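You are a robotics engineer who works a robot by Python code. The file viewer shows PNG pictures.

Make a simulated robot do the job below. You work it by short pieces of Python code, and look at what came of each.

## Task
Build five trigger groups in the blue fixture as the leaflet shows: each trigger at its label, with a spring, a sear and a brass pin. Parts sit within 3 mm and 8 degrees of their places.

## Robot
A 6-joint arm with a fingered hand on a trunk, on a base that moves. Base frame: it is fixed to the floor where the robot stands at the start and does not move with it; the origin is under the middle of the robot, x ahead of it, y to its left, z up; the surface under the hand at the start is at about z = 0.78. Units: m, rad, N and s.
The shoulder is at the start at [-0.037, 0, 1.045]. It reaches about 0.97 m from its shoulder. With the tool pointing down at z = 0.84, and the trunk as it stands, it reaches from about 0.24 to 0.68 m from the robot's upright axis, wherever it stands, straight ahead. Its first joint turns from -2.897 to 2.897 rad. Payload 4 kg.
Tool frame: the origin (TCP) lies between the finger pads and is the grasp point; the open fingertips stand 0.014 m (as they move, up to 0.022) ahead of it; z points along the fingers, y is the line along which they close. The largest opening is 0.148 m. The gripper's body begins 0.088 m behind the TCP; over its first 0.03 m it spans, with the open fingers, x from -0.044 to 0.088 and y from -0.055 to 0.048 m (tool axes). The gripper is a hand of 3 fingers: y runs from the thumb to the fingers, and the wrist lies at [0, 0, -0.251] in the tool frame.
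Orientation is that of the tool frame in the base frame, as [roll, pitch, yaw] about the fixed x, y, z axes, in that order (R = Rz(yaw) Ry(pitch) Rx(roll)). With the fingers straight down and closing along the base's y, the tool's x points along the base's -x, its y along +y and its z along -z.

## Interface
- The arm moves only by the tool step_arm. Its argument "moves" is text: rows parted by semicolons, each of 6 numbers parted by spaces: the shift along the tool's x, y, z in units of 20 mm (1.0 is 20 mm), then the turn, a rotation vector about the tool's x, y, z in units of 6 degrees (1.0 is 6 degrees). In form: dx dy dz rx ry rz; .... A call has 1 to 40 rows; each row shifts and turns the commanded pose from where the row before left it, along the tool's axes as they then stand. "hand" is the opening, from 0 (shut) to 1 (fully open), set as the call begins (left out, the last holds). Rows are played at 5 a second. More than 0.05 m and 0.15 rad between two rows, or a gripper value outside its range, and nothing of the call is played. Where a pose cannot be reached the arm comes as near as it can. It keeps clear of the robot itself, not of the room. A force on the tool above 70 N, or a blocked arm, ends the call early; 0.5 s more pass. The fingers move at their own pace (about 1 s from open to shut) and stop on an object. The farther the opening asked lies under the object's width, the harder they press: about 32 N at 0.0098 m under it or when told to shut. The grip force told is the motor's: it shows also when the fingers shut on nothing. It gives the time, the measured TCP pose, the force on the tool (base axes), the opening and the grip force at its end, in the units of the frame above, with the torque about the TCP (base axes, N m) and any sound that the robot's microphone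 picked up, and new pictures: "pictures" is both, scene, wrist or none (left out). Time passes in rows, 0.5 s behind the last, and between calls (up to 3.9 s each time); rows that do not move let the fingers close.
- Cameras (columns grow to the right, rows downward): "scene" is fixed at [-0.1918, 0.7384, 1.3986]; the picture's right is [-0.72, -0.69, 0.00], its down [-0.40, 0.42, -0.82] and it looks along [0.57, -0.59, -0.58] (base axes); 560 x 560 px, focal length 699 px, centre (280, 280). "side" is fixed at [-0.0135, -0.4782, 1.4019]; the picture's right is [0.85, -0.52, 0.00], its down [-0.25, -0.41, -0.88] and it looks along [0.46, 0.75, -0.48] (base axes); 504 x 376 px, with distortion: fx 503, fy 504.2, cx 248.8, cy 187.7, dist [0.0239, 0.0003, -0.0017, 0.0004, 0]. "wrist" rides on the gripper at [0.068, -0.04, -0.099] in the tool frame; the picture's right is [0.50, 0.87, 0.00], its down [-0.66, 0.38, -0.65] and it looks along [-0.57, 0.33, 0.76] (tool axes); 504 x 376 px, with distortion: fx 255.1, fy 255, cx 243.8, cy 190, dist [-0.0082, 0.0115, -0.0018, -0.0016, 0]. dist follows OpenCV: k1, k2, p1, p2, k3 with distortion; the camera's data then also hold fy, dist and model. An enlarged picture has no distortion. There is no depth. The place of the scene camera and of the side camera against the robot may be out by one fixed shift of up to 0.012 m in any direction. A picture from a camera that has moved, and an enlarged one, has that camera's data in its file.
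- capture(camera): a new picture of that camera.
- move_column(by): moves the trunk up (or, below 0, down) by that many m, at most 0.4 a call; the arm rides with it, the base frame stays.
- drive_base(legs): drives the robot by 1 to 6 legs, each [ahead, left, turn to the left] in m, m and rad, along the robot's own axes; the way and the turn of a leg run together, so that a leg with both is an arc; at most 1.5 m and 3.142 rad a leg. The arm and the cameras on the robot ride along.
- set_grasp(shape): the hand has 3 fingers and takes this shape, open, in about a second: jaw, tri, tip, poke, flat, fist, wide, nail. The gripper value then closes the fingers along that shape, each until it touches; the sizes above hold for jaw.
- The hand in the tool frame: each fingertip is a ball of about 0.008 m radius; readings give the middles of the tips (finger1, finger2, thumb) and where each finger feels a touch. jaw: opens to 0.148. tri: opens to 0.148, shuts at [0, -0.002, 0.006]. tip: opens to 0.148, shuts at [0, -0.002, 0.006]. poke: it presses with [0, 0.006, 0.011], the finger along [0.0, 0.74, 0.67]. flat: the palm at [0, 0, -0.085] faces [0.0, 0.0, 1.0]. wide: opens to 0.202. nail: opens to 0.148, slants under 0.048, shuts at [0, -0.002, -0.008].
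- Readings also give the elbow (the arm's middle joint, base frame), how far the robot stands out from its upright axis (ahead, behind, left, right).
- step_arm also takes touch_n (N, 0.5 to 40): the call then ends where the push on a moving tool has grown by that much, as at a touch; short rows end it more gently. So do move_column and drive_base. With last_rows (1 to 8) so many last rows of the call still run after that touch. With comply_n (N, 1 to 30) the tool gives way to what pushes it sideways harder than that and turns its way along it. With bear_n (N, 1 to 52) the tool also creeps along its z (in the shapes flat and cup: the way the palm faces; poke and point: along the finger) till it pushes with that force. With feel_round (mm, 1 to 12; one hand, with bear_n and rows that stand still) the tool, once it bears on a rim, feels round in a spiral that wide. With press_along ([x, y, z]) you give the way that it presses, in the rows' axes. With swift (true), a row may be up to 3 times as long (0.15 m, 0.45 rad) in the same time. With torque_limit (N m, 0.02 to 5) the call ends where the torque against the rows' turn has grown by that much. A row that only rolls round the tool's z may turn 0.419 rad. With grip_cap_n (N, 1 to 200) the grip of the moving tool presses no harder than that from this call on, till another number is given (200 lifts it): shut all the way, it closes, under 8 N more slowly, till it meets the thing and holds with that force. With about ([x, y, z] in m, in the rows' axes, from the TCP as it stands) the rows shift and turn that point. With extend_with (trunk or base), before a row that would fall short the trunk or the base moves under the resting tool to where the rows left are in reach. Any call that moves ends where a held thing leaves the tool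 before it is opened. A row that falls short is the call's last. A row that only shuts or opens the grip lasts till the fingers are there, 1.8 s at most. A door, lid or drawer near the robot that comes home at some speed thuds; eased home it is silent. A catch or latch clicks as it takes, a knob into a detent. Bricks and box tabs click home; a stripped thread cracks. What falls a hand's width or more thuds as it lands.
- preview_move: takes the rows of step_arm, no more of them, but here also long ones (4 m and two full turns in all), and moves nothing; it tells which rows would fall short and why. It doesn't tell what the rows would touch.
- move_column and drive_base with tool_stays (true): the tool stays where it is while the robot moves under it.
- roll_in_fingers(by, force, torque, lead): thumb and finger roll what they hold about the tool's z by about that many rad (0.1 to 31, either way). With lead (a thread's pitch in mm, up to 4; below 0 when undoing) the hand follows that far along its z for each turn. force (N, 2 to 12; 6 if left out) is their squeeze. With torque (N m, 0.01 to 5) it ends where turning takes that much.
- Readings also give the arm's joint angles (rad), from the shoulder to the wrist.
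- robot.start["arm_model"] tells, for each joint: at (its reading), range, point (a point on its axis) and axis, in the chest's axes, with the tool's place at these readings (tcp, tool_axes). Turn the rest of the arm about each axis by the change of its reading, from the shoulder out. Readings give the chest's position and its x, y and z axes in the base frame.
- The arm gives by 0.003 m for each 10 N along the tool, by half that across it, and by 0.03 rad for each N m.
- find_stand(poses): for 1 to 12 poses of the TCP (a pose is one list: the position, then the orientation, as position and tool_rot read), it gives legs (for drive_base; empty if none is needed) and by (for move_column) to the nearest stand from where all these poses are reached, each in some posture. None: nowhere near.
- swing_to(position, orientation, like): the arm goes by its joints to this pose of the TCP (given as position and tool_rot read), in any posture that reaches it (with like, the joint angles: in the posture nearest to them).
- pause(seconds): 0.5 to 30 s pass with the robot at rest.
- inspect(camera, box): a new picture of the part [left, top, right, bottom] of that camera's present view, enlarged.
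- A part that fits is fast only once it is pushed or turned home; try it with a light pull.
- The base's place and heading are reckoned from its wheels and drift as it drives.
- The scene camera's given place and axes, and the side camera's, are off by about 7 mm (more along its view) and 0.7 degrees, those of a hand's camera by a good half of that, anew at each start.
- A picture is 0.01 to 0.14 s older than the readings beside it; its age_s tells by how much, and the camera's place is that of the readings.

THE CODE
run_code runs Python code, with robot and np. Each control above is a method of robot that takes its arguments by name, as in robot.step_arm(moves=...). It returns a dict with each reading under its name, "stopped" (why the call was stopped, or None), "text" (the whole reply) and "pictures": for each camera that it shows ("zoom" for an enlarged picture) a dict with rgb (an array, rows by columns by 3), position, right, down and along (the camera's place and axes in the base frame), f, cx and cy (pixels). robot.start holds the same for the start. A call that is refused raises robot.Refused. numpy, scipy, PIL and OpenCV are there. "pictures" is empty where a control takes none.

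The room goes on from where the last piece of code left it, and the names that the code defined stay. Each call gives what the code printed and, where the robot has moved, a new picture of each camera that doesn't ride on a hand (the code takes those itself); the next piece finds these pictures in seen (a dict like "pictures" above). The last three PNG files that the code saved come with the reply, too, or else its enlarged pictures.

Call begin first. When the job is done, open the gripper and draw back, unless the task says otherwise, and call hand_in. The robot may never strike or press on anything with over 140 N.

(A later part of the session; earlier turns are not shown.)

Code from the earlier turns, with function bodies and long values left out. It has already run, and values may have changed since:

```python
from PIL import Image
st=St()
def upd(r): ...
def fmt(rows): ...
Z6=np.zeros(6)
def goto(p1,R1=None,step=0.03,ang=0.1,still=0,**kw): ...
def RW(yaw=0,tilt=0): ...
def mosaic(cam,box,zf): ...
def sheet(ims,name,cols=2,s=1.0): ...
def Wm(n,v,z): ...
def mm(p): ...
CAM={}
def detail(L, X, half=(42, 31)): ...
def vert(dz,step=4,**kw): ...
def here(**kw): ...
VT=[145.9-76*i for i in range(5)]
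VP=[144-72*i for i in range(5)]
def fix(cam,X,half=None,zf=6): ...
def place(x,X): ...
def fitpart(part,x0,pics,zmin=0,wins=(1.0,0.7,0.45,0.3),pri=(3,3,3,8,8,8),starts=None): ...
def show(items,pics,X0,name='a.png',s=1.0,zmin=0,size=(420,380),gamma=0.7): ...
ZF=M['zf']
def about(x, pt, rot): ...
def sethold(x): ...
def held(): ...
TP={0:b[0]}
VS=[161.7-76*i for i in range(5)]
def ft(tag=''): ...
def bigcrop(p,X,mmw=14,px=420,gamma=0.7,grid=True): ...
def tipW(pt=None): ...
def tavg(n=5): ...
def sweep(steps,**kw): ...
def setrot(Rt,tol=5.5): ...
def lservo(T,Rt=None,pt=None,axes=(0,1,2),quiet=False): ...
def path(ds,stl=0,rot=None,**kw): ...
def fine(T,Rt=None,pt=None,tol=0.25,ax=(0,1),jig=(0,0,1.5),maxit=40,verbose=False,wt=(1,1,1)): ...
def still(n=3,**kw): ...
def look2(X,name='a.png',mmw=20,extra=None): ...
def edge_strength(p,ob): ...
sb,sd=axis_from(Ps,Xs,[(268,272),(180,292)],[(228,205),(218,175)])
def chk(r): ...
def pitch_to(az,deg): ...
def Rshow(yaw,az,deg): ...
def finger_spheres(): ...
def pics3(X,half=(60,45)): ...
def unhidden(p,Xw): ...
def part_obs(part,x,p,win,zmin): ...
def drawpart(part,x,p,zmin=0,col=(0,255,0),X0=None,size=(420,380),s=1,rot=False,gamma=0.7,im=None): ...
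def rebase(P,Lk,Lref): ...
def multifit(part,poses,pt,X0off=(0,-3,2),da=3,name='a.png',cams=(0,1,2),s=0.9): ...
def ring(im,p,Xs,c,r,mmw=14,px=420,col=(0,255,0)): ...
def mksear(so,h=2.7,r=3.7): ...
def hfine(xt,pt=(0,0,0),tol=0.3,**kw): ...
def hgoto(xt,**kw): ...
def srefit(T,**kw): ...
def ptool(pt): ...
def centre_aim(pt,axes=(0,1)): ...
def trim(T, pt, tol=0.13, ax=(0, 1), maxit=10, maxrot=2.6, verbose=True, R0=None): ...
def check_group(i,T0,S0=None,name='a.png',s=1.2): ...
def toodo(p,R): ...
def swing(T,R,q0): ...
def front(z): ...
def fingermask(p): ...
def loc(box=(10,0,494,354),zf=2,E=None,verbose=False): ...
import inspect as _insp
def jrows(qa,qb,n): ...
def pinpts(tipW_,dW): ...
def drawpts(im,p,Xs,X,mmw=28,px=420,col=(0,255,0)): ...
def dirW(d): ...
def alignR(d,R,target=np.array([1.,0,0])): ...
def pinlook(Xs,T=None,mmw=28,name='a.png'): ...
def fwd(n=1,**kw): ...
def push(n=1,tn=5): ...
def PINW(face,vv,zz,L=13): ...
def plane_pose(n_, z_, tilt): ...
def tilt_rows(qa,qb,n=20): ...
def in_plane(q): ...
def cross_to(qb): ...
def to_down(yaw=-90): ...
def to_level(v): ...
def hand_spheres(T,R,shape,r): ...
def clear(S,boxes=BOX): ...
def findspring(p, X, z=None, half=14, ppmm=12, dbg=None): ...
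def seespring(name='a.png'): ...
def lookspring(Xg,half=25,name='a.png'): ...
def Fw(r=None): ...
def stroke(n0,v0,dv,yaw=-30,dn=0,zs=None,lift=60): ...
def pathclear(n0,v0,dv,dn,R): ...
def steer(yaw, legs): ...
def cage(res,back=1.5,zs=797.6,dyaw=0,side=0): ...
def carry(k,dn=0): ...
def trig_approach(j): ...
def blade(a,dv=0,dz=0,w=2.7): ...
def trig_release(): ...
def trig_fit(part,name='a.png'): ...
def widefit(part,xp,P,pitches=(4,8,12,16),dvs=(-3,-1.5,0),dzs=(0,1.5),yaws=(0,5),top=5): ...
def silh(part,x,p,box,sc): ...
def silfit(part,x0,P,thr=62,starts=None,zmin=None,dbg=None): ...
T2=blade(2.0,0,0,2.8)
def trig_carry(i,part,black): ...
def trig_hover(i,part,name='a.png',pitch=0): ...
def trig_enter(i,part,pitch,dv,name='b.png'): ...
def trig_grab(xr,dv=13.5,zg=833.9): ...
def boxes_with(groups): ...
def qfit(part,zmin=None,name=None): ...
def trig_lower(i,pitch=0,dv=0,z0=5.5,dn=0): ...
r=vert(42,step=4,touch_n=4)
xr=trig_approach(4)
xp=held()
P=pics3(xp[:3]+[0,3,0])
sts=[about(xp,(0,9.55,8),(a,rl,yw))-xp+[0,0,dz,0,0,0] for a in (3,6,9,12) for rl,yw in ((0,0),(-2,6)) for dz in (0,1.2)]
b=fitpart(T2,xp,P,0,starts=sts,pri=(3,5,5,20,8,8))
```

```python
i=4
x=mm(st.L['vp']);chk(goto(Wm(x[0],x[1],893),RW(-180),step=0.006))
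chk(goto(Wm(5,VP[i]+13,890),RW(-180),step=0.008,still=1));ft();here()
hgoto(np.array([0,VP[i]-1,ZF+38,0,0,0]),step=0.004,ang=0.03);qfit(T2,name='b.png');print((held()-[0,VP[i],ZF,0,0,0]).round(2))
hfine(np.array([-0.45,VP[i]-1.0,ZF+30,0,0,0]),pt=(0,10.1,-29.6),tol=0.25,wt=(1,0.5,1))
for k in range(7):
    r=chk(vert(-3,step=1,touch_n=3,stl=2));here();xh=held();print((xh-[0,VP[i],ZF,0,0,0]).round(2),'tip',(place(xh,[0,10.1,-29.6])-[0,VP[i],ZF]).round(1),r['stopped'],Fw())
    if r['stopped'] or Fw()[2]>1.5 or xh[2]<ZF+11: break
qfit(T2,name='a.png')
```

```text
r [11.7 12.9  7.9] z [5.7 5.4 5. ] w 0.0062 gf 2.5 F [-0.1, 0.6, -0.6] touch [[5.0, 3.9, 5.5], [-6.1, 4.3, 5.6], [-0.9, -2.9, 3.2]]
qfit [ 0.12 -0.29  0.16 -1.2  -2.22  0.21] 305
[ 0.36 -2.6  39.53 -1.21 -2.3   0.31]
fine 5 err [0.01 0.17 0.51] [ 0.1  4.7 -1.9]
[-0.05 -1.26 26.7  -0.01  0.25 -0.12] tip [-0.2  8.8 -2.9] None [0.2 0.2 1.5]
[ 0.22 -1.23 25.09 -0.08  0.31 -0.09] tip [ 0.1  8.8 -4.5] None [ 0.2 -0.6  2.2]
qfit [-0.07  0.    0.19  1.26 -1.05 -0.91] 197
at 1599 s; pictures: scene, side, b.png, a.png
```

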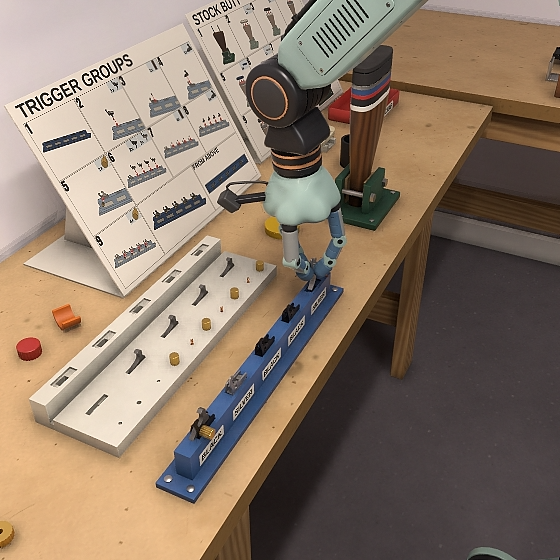

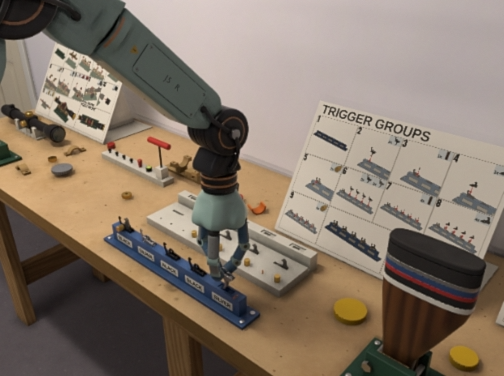

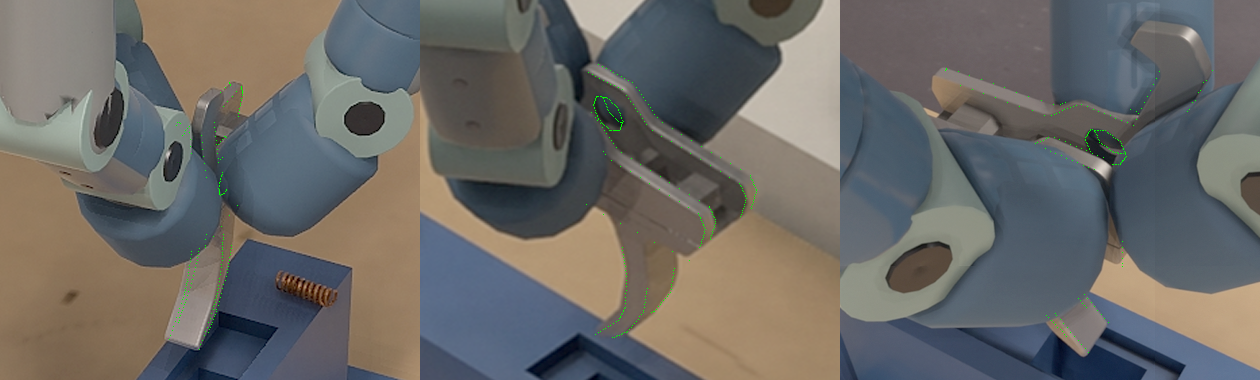

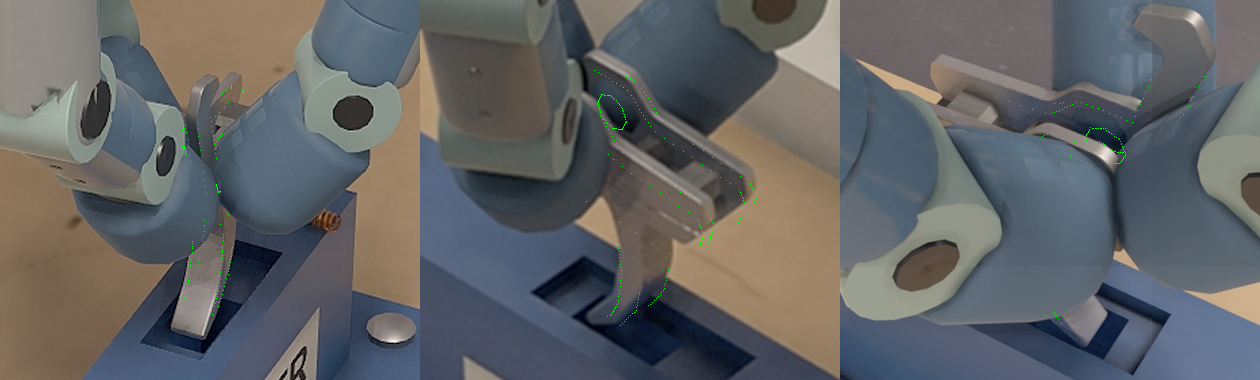

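```python
chk(vert(4,step=1,stl=1));here();xp=held();P=pics3(xp[:3]+[0,3,-8],half=(70,55));st.P=P
sts=[about(xp,(0,9.55,8),(a,rl,0))-xp+[0,0,dz,0,0,0] for a in (-1.5,0.5,2.5) for rl in (-1.5,1) for dz in (0.5,1.8)]
b=fitpart(T2,xp,P,ZF-2.9,starts=sts,pri=(1,1,2,4,3,3));sethold(b[0]);print('fit',(b[0]-[0,VP[i],ZF,0,0,0]).round(2),round(b[1]),b[2],'tip',(place(b[0],[0,10.1,-29.6])-[0,VP[i],ZF]).round(2))
def slotview(x,P,i,name='a.png'):
    Xs=np.array([0,VP[i]+6,ZF]);t=np.linspace(0,1,25)[:,None]
    def rect(n0,v0,v1,z):
        c_=np.array([[-n0,v0,z],[n0,v0,z],[n0,v1,z],[-n0,v1,z],[-n0,v0,z]])+[0,VP[i],ZF];return np.vstack([c_[k]*(1-t)+c_[k+1]*t for k in range(4)])
    tip=place(x,np.array([[-2.8,10.1,-29.6]])*(1-t[::3])+np.array([[2.8,10.1,-29.6]])*t[::3]);ims=[]
    for p in P:
        im=bigcrop(p,Xs,30,540,gamma=0.6,grid=False);drawpts(im,p,Xs,rect(3.6,-4.5,11.6,-3),30,540,(255,0,0));drawpts(im,p,Xs,rect(5.6,-17.15,17.15,0),30,540,(255,255,0));drawpts(im,p,Xs,tip,30,540);ims.append(im)
    sheet(ims,name,3)
slotview(b[0],P,i)
```

```text
fit [ 0.06 -1.04 29.24  1.17  1.28  1.87] 276 [117, 142, 246] tip [-0.94  9.64 -0.14]
at 1600 s; pictures: scene, side, a.png
```

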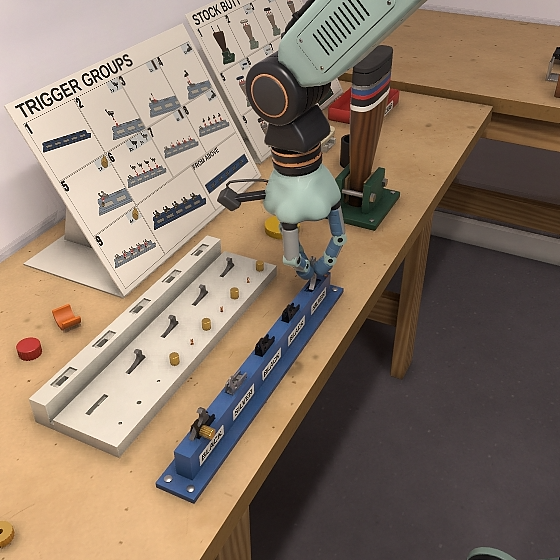

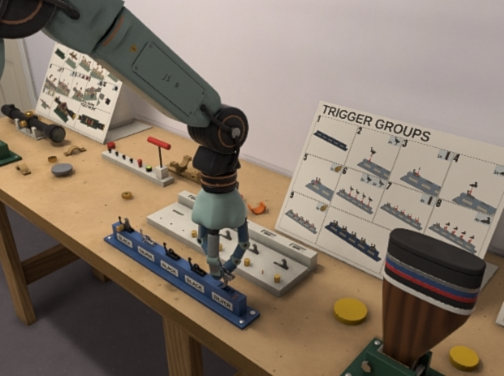

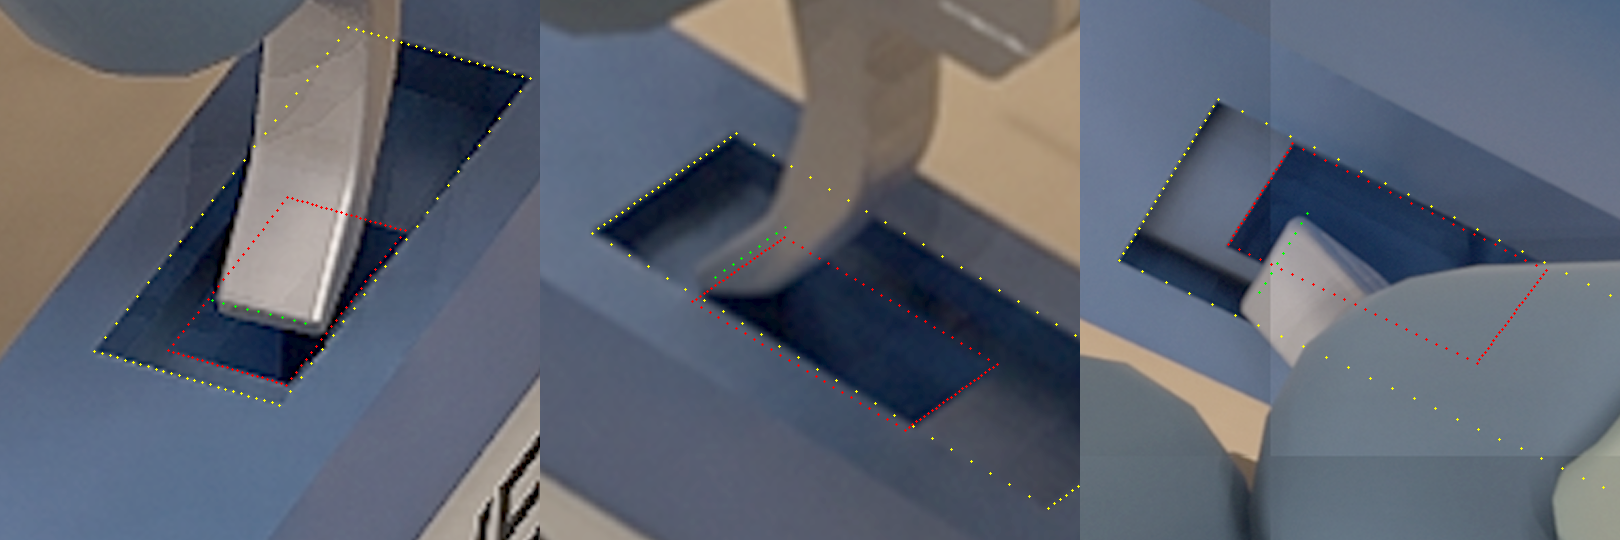

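```python
xc=b[0].copy();xc[3]+=0.7;xc[4]+=1.1;sethold(xc)
hfine(np.array([-0.1,VP[i]-1.0,ZF+28.6,0,0,0]),pt=(0,10.1,-29.6),tol=0.25,wt=(1,0.5,1))
xp=held();P=pics3(xp[:3]+[0,3,-8],half=(70,55));st.P=P;print((xp-[0,VP[i],ZF,0,0,0]).round(2),(place(xp,[0,10.1,-29.6])-[0,VP[i],ZF]).round(2));slotview(xp,P,i)
```

```text
fine 0 err [-0.28  0.03  0.49] [2.3 0.4 0.2]
[ 0.19 -1.09 28.09  0.13  0.02  0.01] [ 0.18  9.07 -1.49]
at 1602 s; pictures: scene, side, a.png
```

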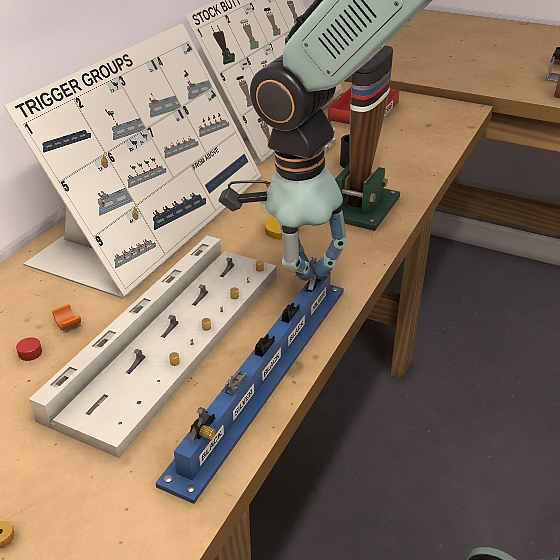

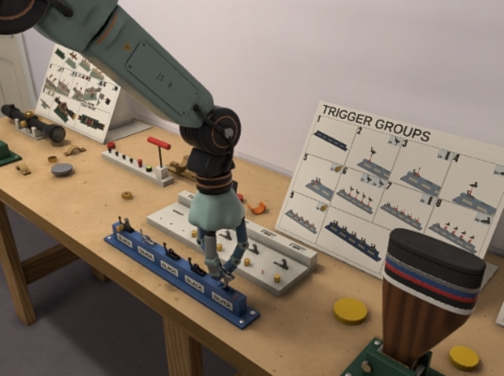

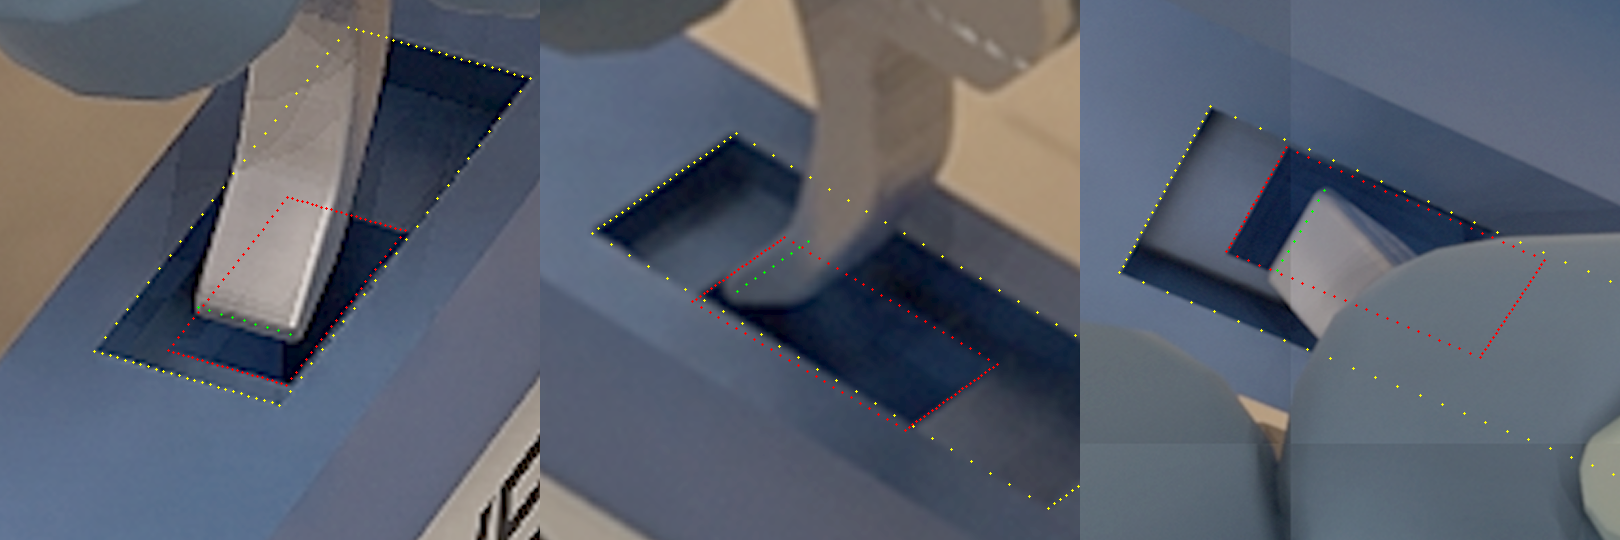

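```python
for k in range(7):
    r=chk(vert(-3,step=1,touch_n=3,stl=2));here();xh=held();print((xh-[0,VP[i],ZF,0,0,0]).round(2),'tip',(place(xh,[0,10.1,-29.6])-[0,VP[i],ZF]).round(1),r['stopped'],Fw())
    if r['stopped'] or Fw()[2]>1.4 or xh[2]<ZF+10.5: break
qfit(T2,name='a.png');print((held()-[0,VP[i],ZF,0,0,0]).round(2))
```

```text
[ 0.32 -1.04 25.07  0.12  0.02  0.01] tip [ 0.3  9.1 -4.5] None [-0.3  0.4 -0.6]
[ 0.16 -1.14 21.75  0.13  0.01  0.02] tip [ 0.2  9.  -7.8] None [0.2 0.3 0. ]
[ 0.18 -1.17 19.14  0.13  0.01  0.02] tip [  0.2   9.  -10.4] None [-0.4  0.7 -0.2]
[ 0.28 -1.13 15.97  0.12  0.01  0.01] tip [  0.3   9.  -13.6] None [-0.2  0.4 -1.3]
[ 0.38 -1.44 12.69  0.15  0.01  0.04] tip [  0.4   8.7 -16.9] None [ 0.2 -0.3 -0.6]
[ 0.42 -1.21  9.84  0.12  0.01  0.01] tip [  0.4   8.9 -19.7] None [-0.1 -0.4  0.5]
qfit [ 0.02  0.15  0.13 -0.55  0.41 -0.47] 262
[ 0.45 -1.06  9.96 -0.43  0.41 -0.46]
at 1609 s; pictures: scene, side, a.png
```

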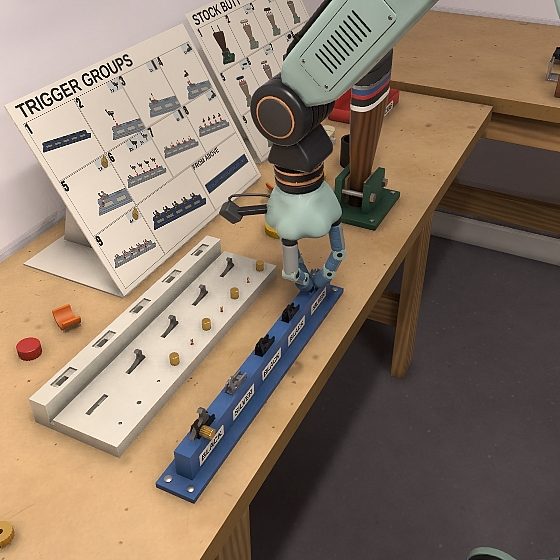

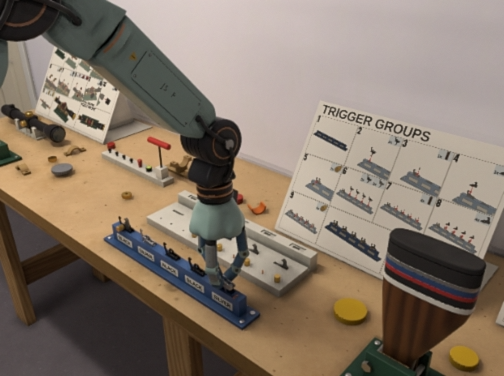

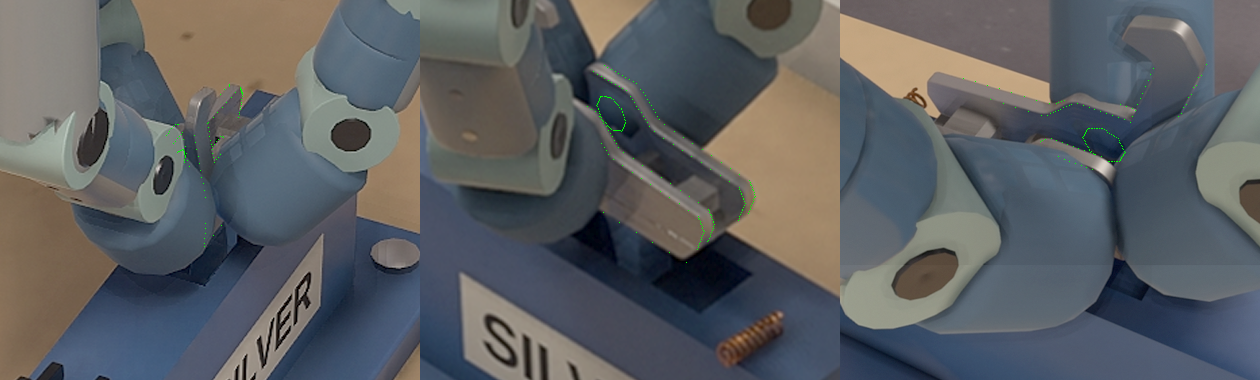

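```python
xh=trig_lower(4,1.0,-0.6,6.5,0.0)
if xh[2]<ZF+2.7:
    still(2,hand=0.075);print(Fw(),st.r.get('touch'))
    trig_release()
    TP[4],_=check_group(4,np.array([0,VP[4]-0.7,ZF+0.2,0,0,0]))
else: qfit(T2,name='a.png')
```

```text
fine 2 err [ 0.2  -0.09 -0.12] [-5.  -2.4  1.3]
[-0.31 -0.52  5.46  0.75 -0.14  0.06] [-0.8 -0.4  0.6] None [[5.3, 3.1, 4.2], [-5.1, 3.8, 5.2], [0.3, -3.1, 2.5]]
[-0.32 -0.48  4.41  0.7  -0.13  0.07] [ 0.2  0.3 -0.6] None [[4.9, 2.6, 5.4], [-5.9, 3.9, 4.8], [-0.7, -3.4, 2.5]]
[-0.3  -0.47  4.43  0.7  -0.14  0.07] [-0.9 -0.7 -0.4] None [[5.2, 3.1, 5.0], [-5.7, 3.8, 4.1], [0.6, -2.3, 2.7]]
[-0.29 -0.56  2.65  0.76 -0.15  0.06] [ 0.8  0.8 -0.1] None [[5.2, 4.1, 5.5], [-5.8, 4.7, 5.3], [-0.1, -3.0, 3.4]]
[-0.17 -0.55  2.1   0.7  -0.14  0.06] [-0.1 -1.1  0.4] None [[6.4, 1.5, 6.8], [-6.6, 3.2, 4.7], [0.1, -3.1, 3.9]]
[-0.24 -0.1   2.03  0.71 -0.2   0.03] [-0.2 -0.6  2.8] None [[6.7, 1.8, 8.8], [-6.7, 4.3, 4.7], [-0.1, -2.9, 3.0]]
[-0.1 -0.8  1.5] [[0.0094, 0.0041, 0.0129], None, [0.0046, -0.0099, 0.0126]]
[-0.3 -0.5  0.6] None
[-0.3 -0.   0. ] None
None
trigger rel [-0.52 -0.75  0.28 -0.41 -0.12 -0.47]
at 1632 s; pictures: scene, side, a.png
```

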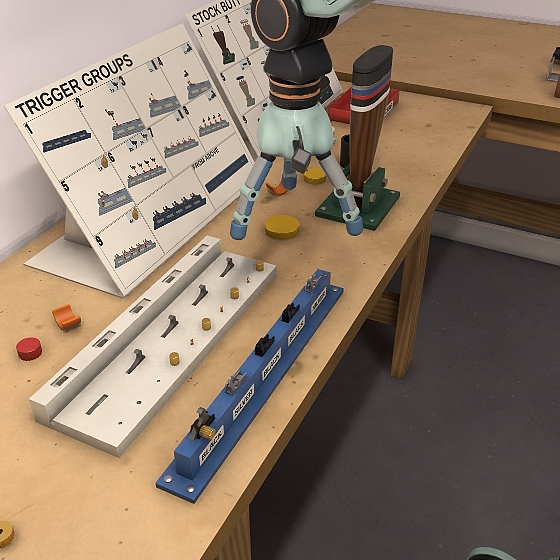

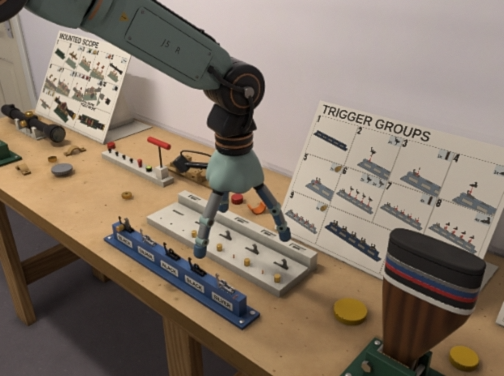

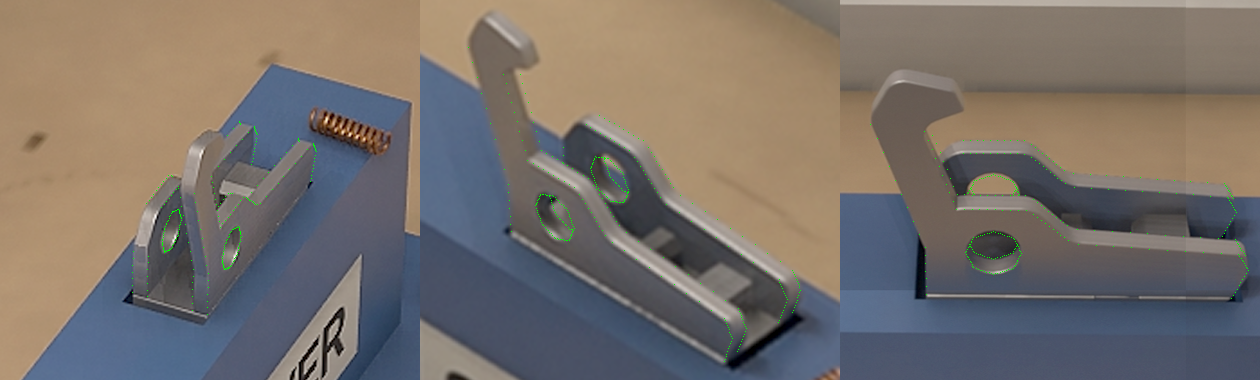

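```python
goto(Wm(60,-40,935),RW(-90),ang=0.14)
upd(robot.set_grasp(shape='nail'));upd(robot.step_arm(moves=fmt([Z6]*8),hand=0.07,grip_cap_n=8));ft()
def spring_pick(j):
    Rg=RW(-90);T=np.array([101,VS[j],802.85])
    goto(Wm(101,VS[j],850),Rg,ang=0.12,hand=0.07);r=goto(Wm(101,VS[j],822),Rg,step=0.006,touch_n=4,still=1);x=here()
    Xq=np.array([101,VS[j],804.9]);ims=[bigcrop(p,Xq,20,360,grid=False) for p in (fix('scene',Xq),fix('side',Xq),detail(st.L,Xq))]
    x=fine((101,VS[j],810.85),Rg,None,0.28)
    r=vert(round(T[2]-x[2])+1,step=2,touch_n=4,stl=2);x=here()
    for k in range(3):
        if x[2]>T[2]+0.55 and not r['stopped']: r=vert(-0.7,touch_n=4,stl=2);x=here()
    print('at',(x-T).round(2),r['stopped'],r.get('touch'))
    pw=detail(st.L,Xq);im=bigcrop(pw,Xq,20,360,grid=False);ring(im,pw,Xq,Xq,1.65,20,360);sheet(ims+[im],'a.png',4)
    return x-T
e=spring_pick(2)
```

```text
r [13.8 14.3 12.8] z [-7.8 -8.1 -7.6] w 0.0104 gf 0.1 F [0.7, 0.0, 0.5] touch None
fine 11 err [-0.01  0.04  0.22] [-5.5 -1.8 -2.8]
at [ 0.07 -0.21  0.52] None None
at 1653 s; pictures: scene, side, a.png
```

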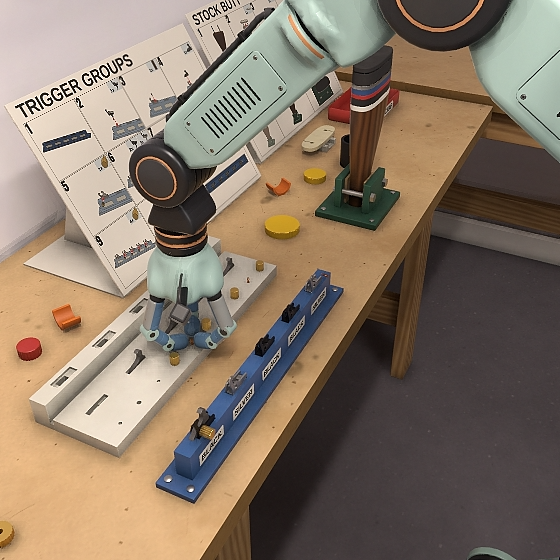

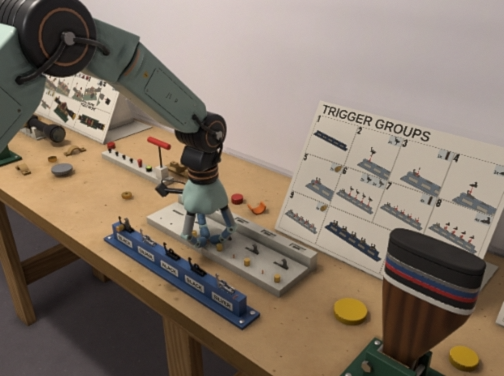

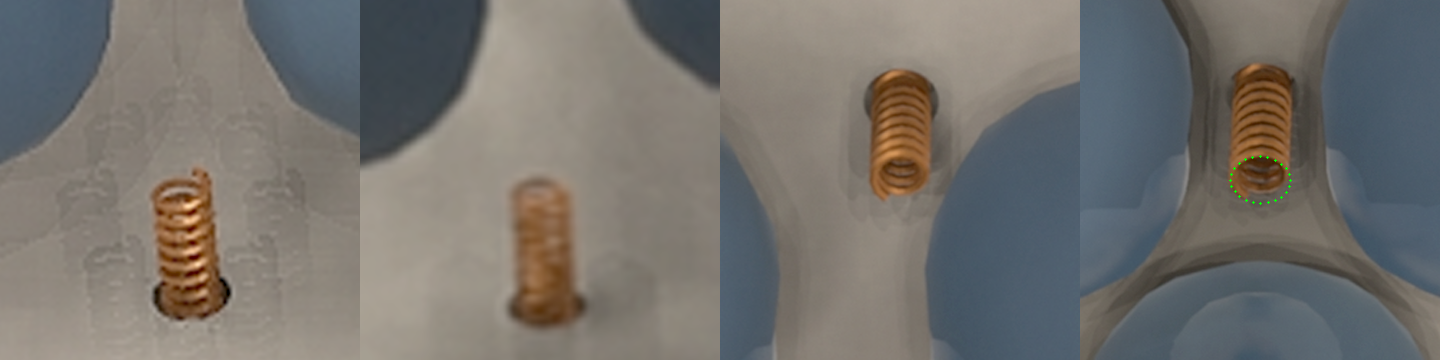

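```python
def spring_close():
    x0=here();still(9,hand=0.0,grip_cap_n=4);ft()
    r=chk(vert(5,step=1));r=chk(vert(25,step=2.5,stl=2));tavg(2);x=here();return x0
def spring_show(name='a.png',mmw=16):
    X=tipW(sb);Ps=[fix('scene',X),fix('side',X),detail(st.L,X)];st.Ps=Ps;st.Xs=X;d=dirW(sd);a=np.cross(d,[0.1,1,0.2]);a/=np.linalg.norm(a);b_=np.cross(d,a);t=np.linspace(0,2*np.pi,20,endpoint=False)
    pts=np.vstack([X-d*s_+1.65*(np.outer(np.cos(t),a)+np.outer(np.sin(t),b_)) for s_ in (0,6)])
    ims=[drawpts(bigcrop(p,X,mmw,420,grid=False),p,X,pts,mmw,420) for p in Ps]
    if name: sheet(ims,name,3)
    return ims
vert(-0.7,touch_n=4,stl=2);print(here())
x0=spring_close();sb=np.array([-0.3,-0.5,x0[2]-793.3]);sd=np.array([0,0,1.]);print(sb)
chk(goto(Wm(101,VS[2],868),RW(-90),step=0.005,still=1));here();spring_show()
```

```text
[101.02252874   9.4917208  803.3897548 ]
 r [8.5 6.5 6.2] z [-7.8 -8.1 -7.7] w 0.0001 gf 4.2 F [-0.4, -0.7, 2.4] touch [[1.4, 1.7, -1.7], [-2.1, 0.6, -1.1], [-1.3, -0.6, -0.8]]
tips r [7.6 6.7 6.2] z [-7.6 -6.9 -7.7] w 0.0001 gf 4.2 F [-0.6  0.2 -0.2] touch [[2.0, 0.8, -1.0], [-2.2, 0.5, -1.4], [-1.3, -1.1, -1.5]]
[-0.3        -0.5        10.08980036]
at 1662 s; pictures: scene, side, a.png
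```

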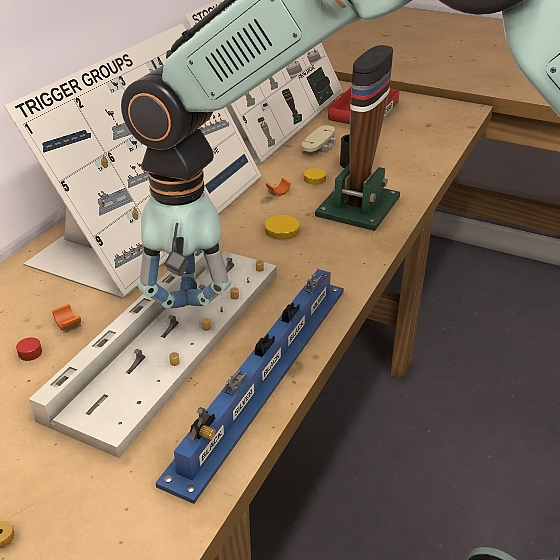

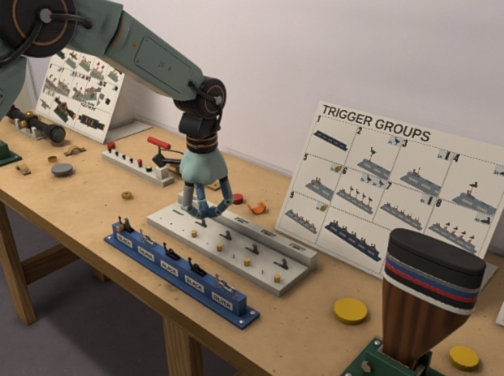

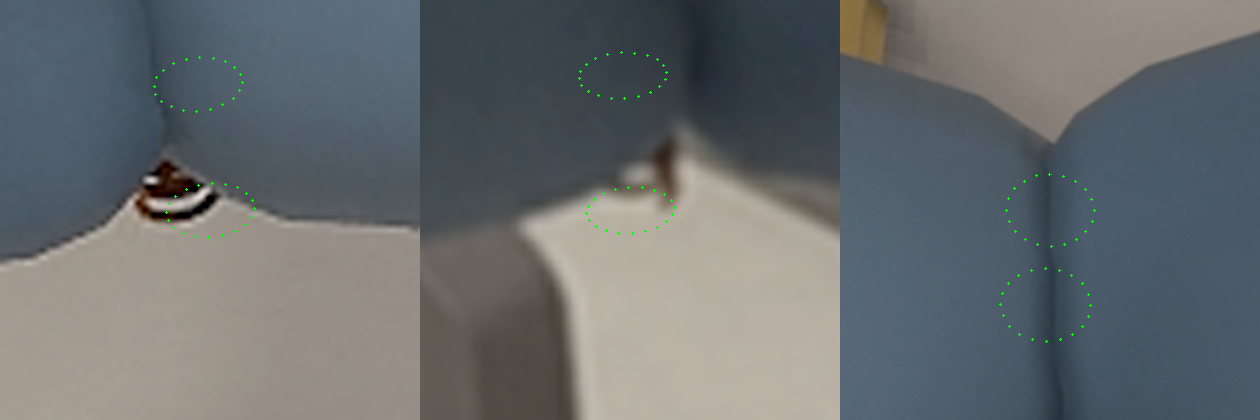

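```python
def spring_views(T=(50,0,885)):
    shots=[]
    for R,cams in ((Rshow(-85,125,28),('scene',)),(Rshow(-35,-125,22),('side',)),(Rshow(-60,180,25),('scene','side'))):
        chk(goto(Wm(*T),R,ang=0.05,step=0.006,still=1));here();X=tipW(sb)
        shots.append((st.L,[fix(c_,X,half=(22,22)) for c_ in cams]))
    for L,P in shots:
        for p in P: p.setdefault('S',np.zeros((0,4)))
    st.allp=[p for L,P in shots for p in rebase(P,L,st.L)];return st.allp
def spring_draw(name='a.png',mmw=18,px=396,grid=False):
    d=dirW(sd);X=tipW(sb);Xc=X-d*3.5;st.Xs=Xc;a=np.cross(d,[0.1,1,0.2]);a/=np.linalg.norm(a);b_=np.cross(d,a);t=np.linspace(0,2*np.pi,20,endpoint=False)
    pts=np.vstack([X-d*s_+1.65*(np.outer(np.cos(t),a)+np.outer(np.sin(t),b_)) for s_ in (0,6)])
    sheet([drawpts(bigcrop(p,Xc,mmw,px,grid=grid),p,Xc,pts,mmw,px) for p in st.allp],name,4)
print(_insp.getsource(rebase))
spring_views();spring_draw()
```

```text
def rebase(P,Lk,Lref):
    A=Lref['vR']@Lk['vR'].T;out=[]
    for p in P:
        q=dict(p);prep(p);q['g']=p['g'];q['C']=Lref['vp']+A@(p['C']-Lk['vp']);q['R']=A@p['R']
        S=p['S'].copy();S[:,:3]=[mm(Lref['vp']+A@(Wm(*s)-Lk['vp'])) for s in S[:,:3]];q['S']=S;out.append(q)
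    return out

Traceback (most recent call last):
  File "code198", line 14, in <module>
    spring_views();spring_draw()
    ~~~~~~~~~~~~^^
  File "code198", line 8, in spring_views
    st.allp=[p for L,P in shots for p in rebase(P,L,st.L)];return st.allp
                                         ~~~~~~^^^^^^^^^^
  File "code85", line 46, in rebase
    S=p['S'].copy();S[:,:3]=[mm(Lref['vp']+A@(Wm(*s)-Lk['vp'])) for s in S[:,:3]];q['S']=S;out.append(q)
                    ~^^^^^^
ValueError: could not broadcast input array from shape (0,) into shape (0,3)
at 1672 s; pictures: scene, side, 7245_zoom.png, 7246_zoom.png, 7247_zoom.png
```

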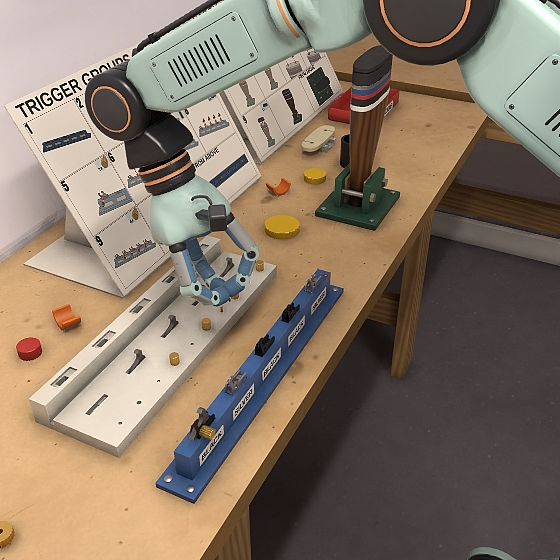

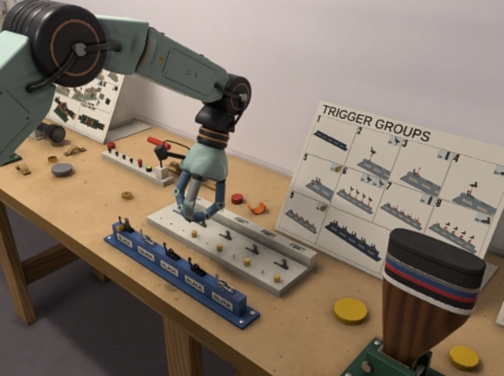

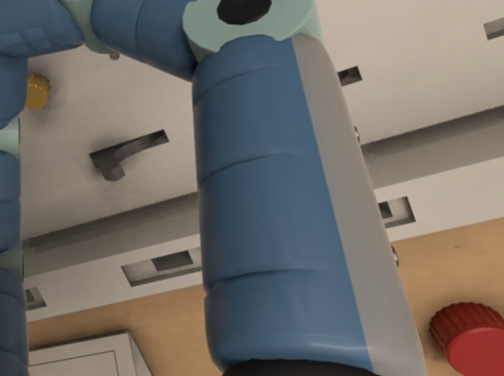

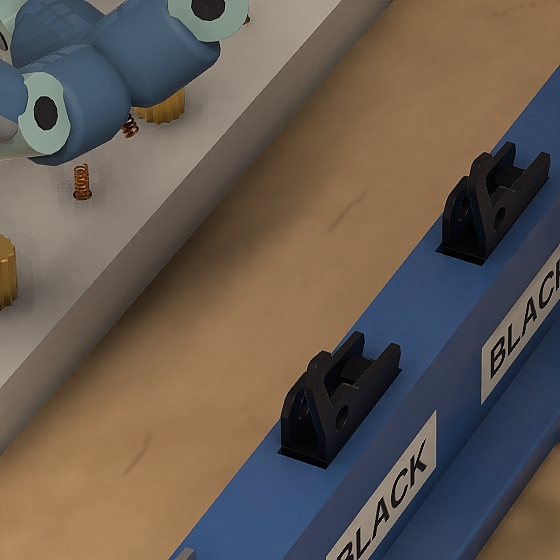

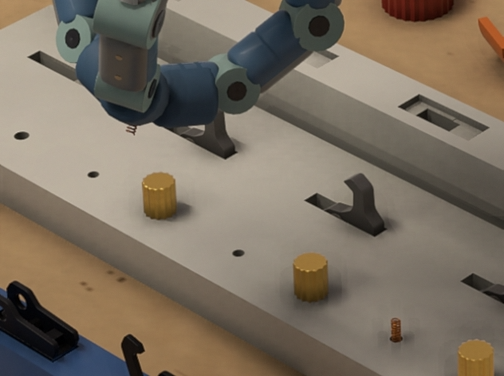

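```python
def spring_views(T=(50,0,885)):
    shots=[]
    for R,cams in ((Rshow(-85,125,34),('scene',)),(Rshow(-35,-125,26),('side',)),(Rshow(-60,180,30),('scene','side'))):
        chk(goto(Wm(*T),R,ang=0.05,step=0.006,still=1));here();X=tipW(sb);P=[fix(c_,X,half=(22,22)) for c_ in cams]
        for p in P: p['S']=finger_spheres()
        shots.append((st.L,P))
    st.shots=shots;st.allp=[p for L,P in shots for p in rebase(P,L,st.L)];return st.allp
spring_views();spring_draw(grid=True)
```

```text
at 1683 s; pictures: scene, side, a.png
```

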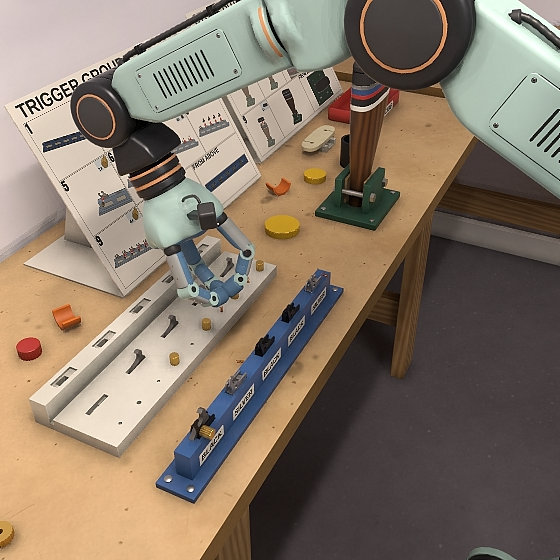

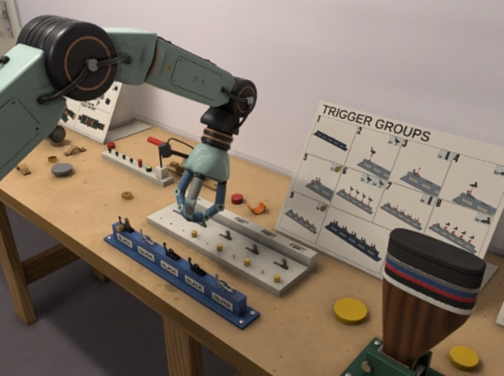

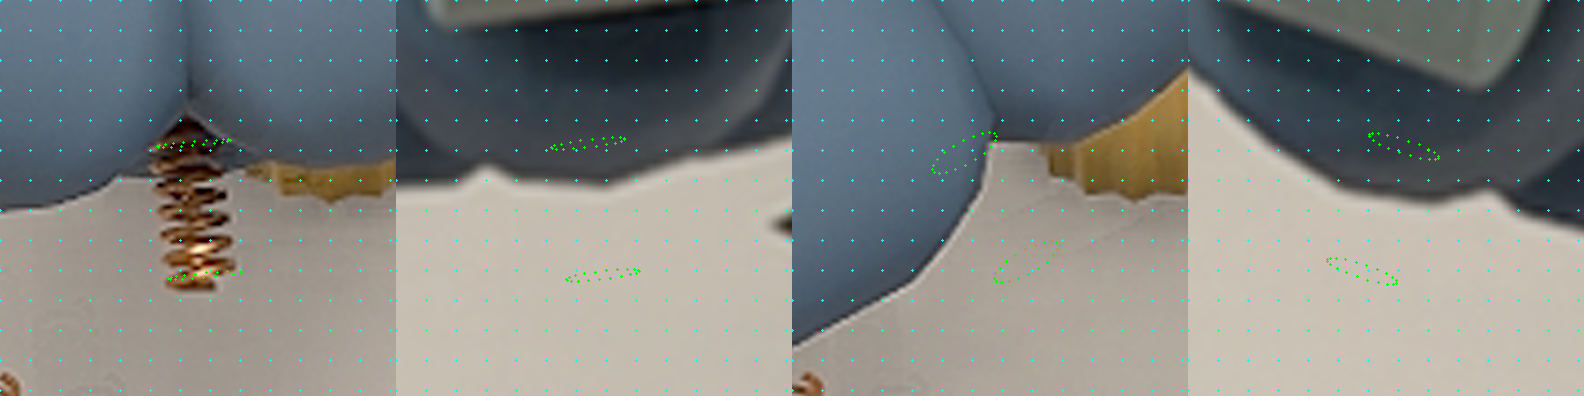

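```python
ft()
goto(Wm(50,0,960),RW(-90),ang=0.1,still=1);here()
ps=mosaic('scene',(140,230,350,510),4);ps['C'],ps['R']=CAM['scene']
Image.fromarray(ps['rgb']).save('a.png');Image.fromarray(st.L['rgb']).save('b.png')
```

```text
r [6.2 5.9 6.2] z [-7.9 -8.4 -7.7] w 0.0001 gf 3.8 F [-0.1, -0.4, -0.5] touch None
at 1685 s; pictures: scene, side, a.png, b.png
```

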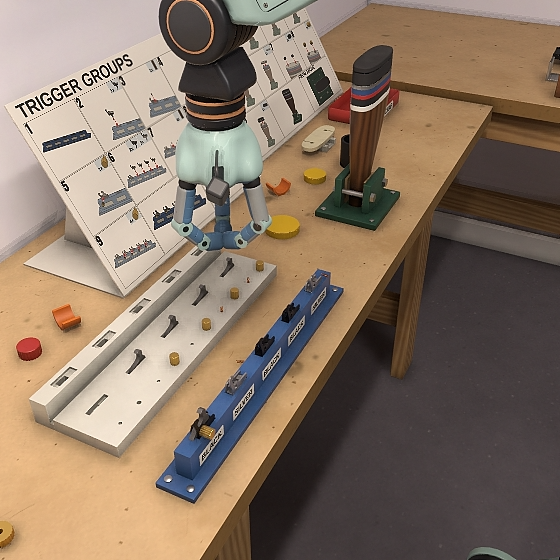

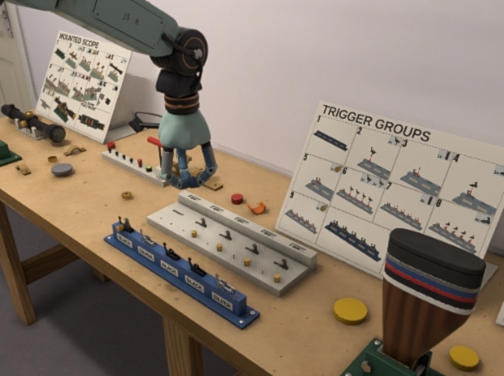

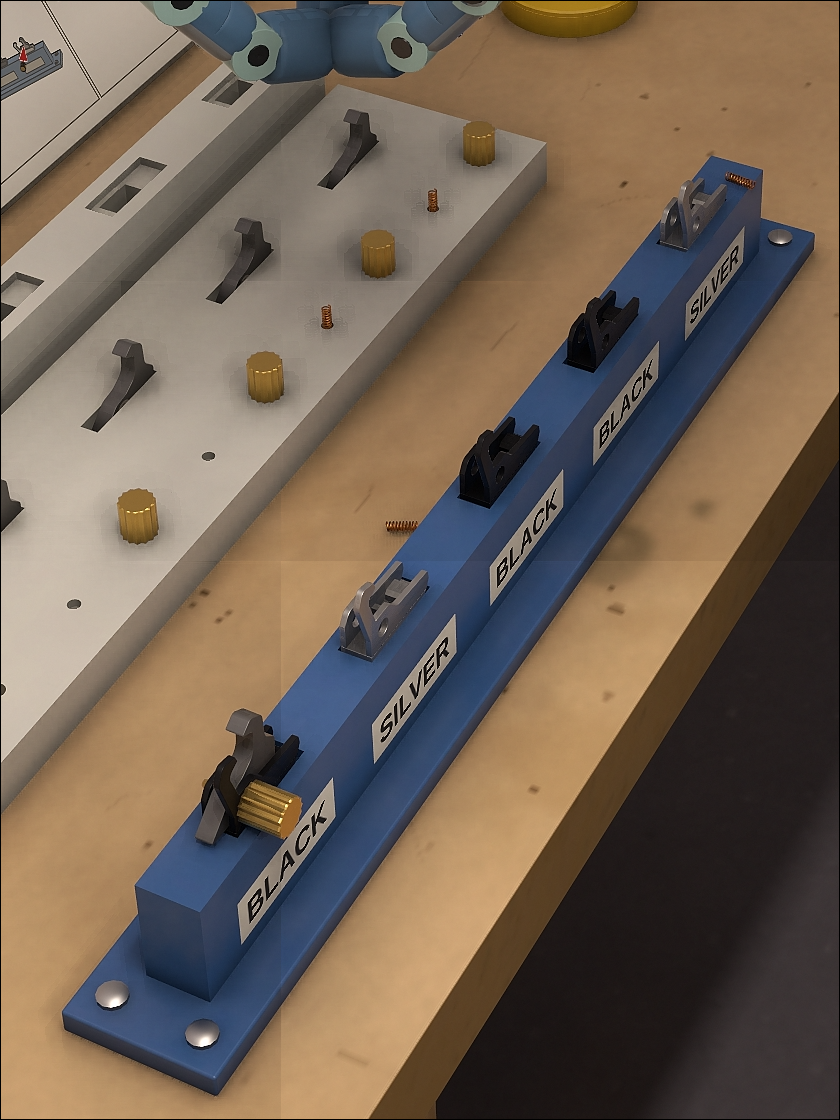

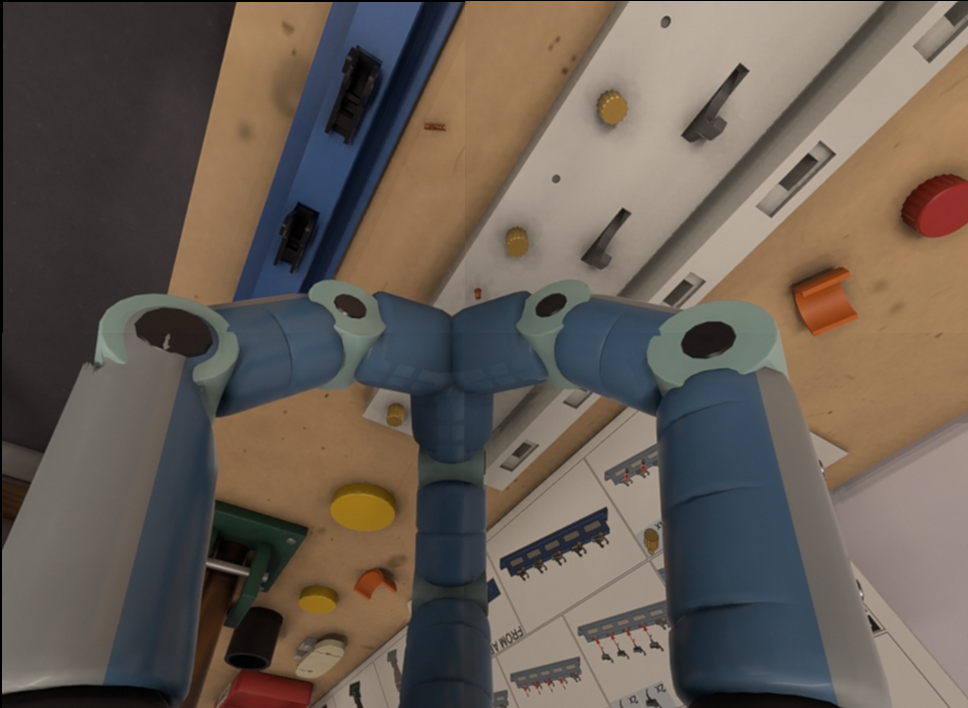

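```python
upd(robot.set_grasp(shape='tip'));upd(robot.step_arm(moves=fmt([Z6]*10),hand=0.05,grip_cap_n=8));ft()
def wristspring(Xg,z=870,yaw=-90,name='a.png'):
    goto(Wm(Xg[0]+12,Xg[1]-22,z),RW(yaw),ang=0.12,step=0.02,still=2);here()
    p=detail(st.L,Xg,(42,31));res,im=findspring(p,np.array(Xg),half=20,ppmm=10);print(res)
    if name: sheet([im],name,1)
    return res
res=wristspring((42,2,780.05))
```

```text
r [11.4 10.9 12.5] z [6.  5.2 4.8] w 0.0069 gf 0.0 F [-0.5, 0.4, 0.4] touch None
{'c': array([37.95, -4.63]), 'az': 26.7, 'L': 10.9, 'W': 3.2}
at 1692 s; pictures: scene, side, a.png
```

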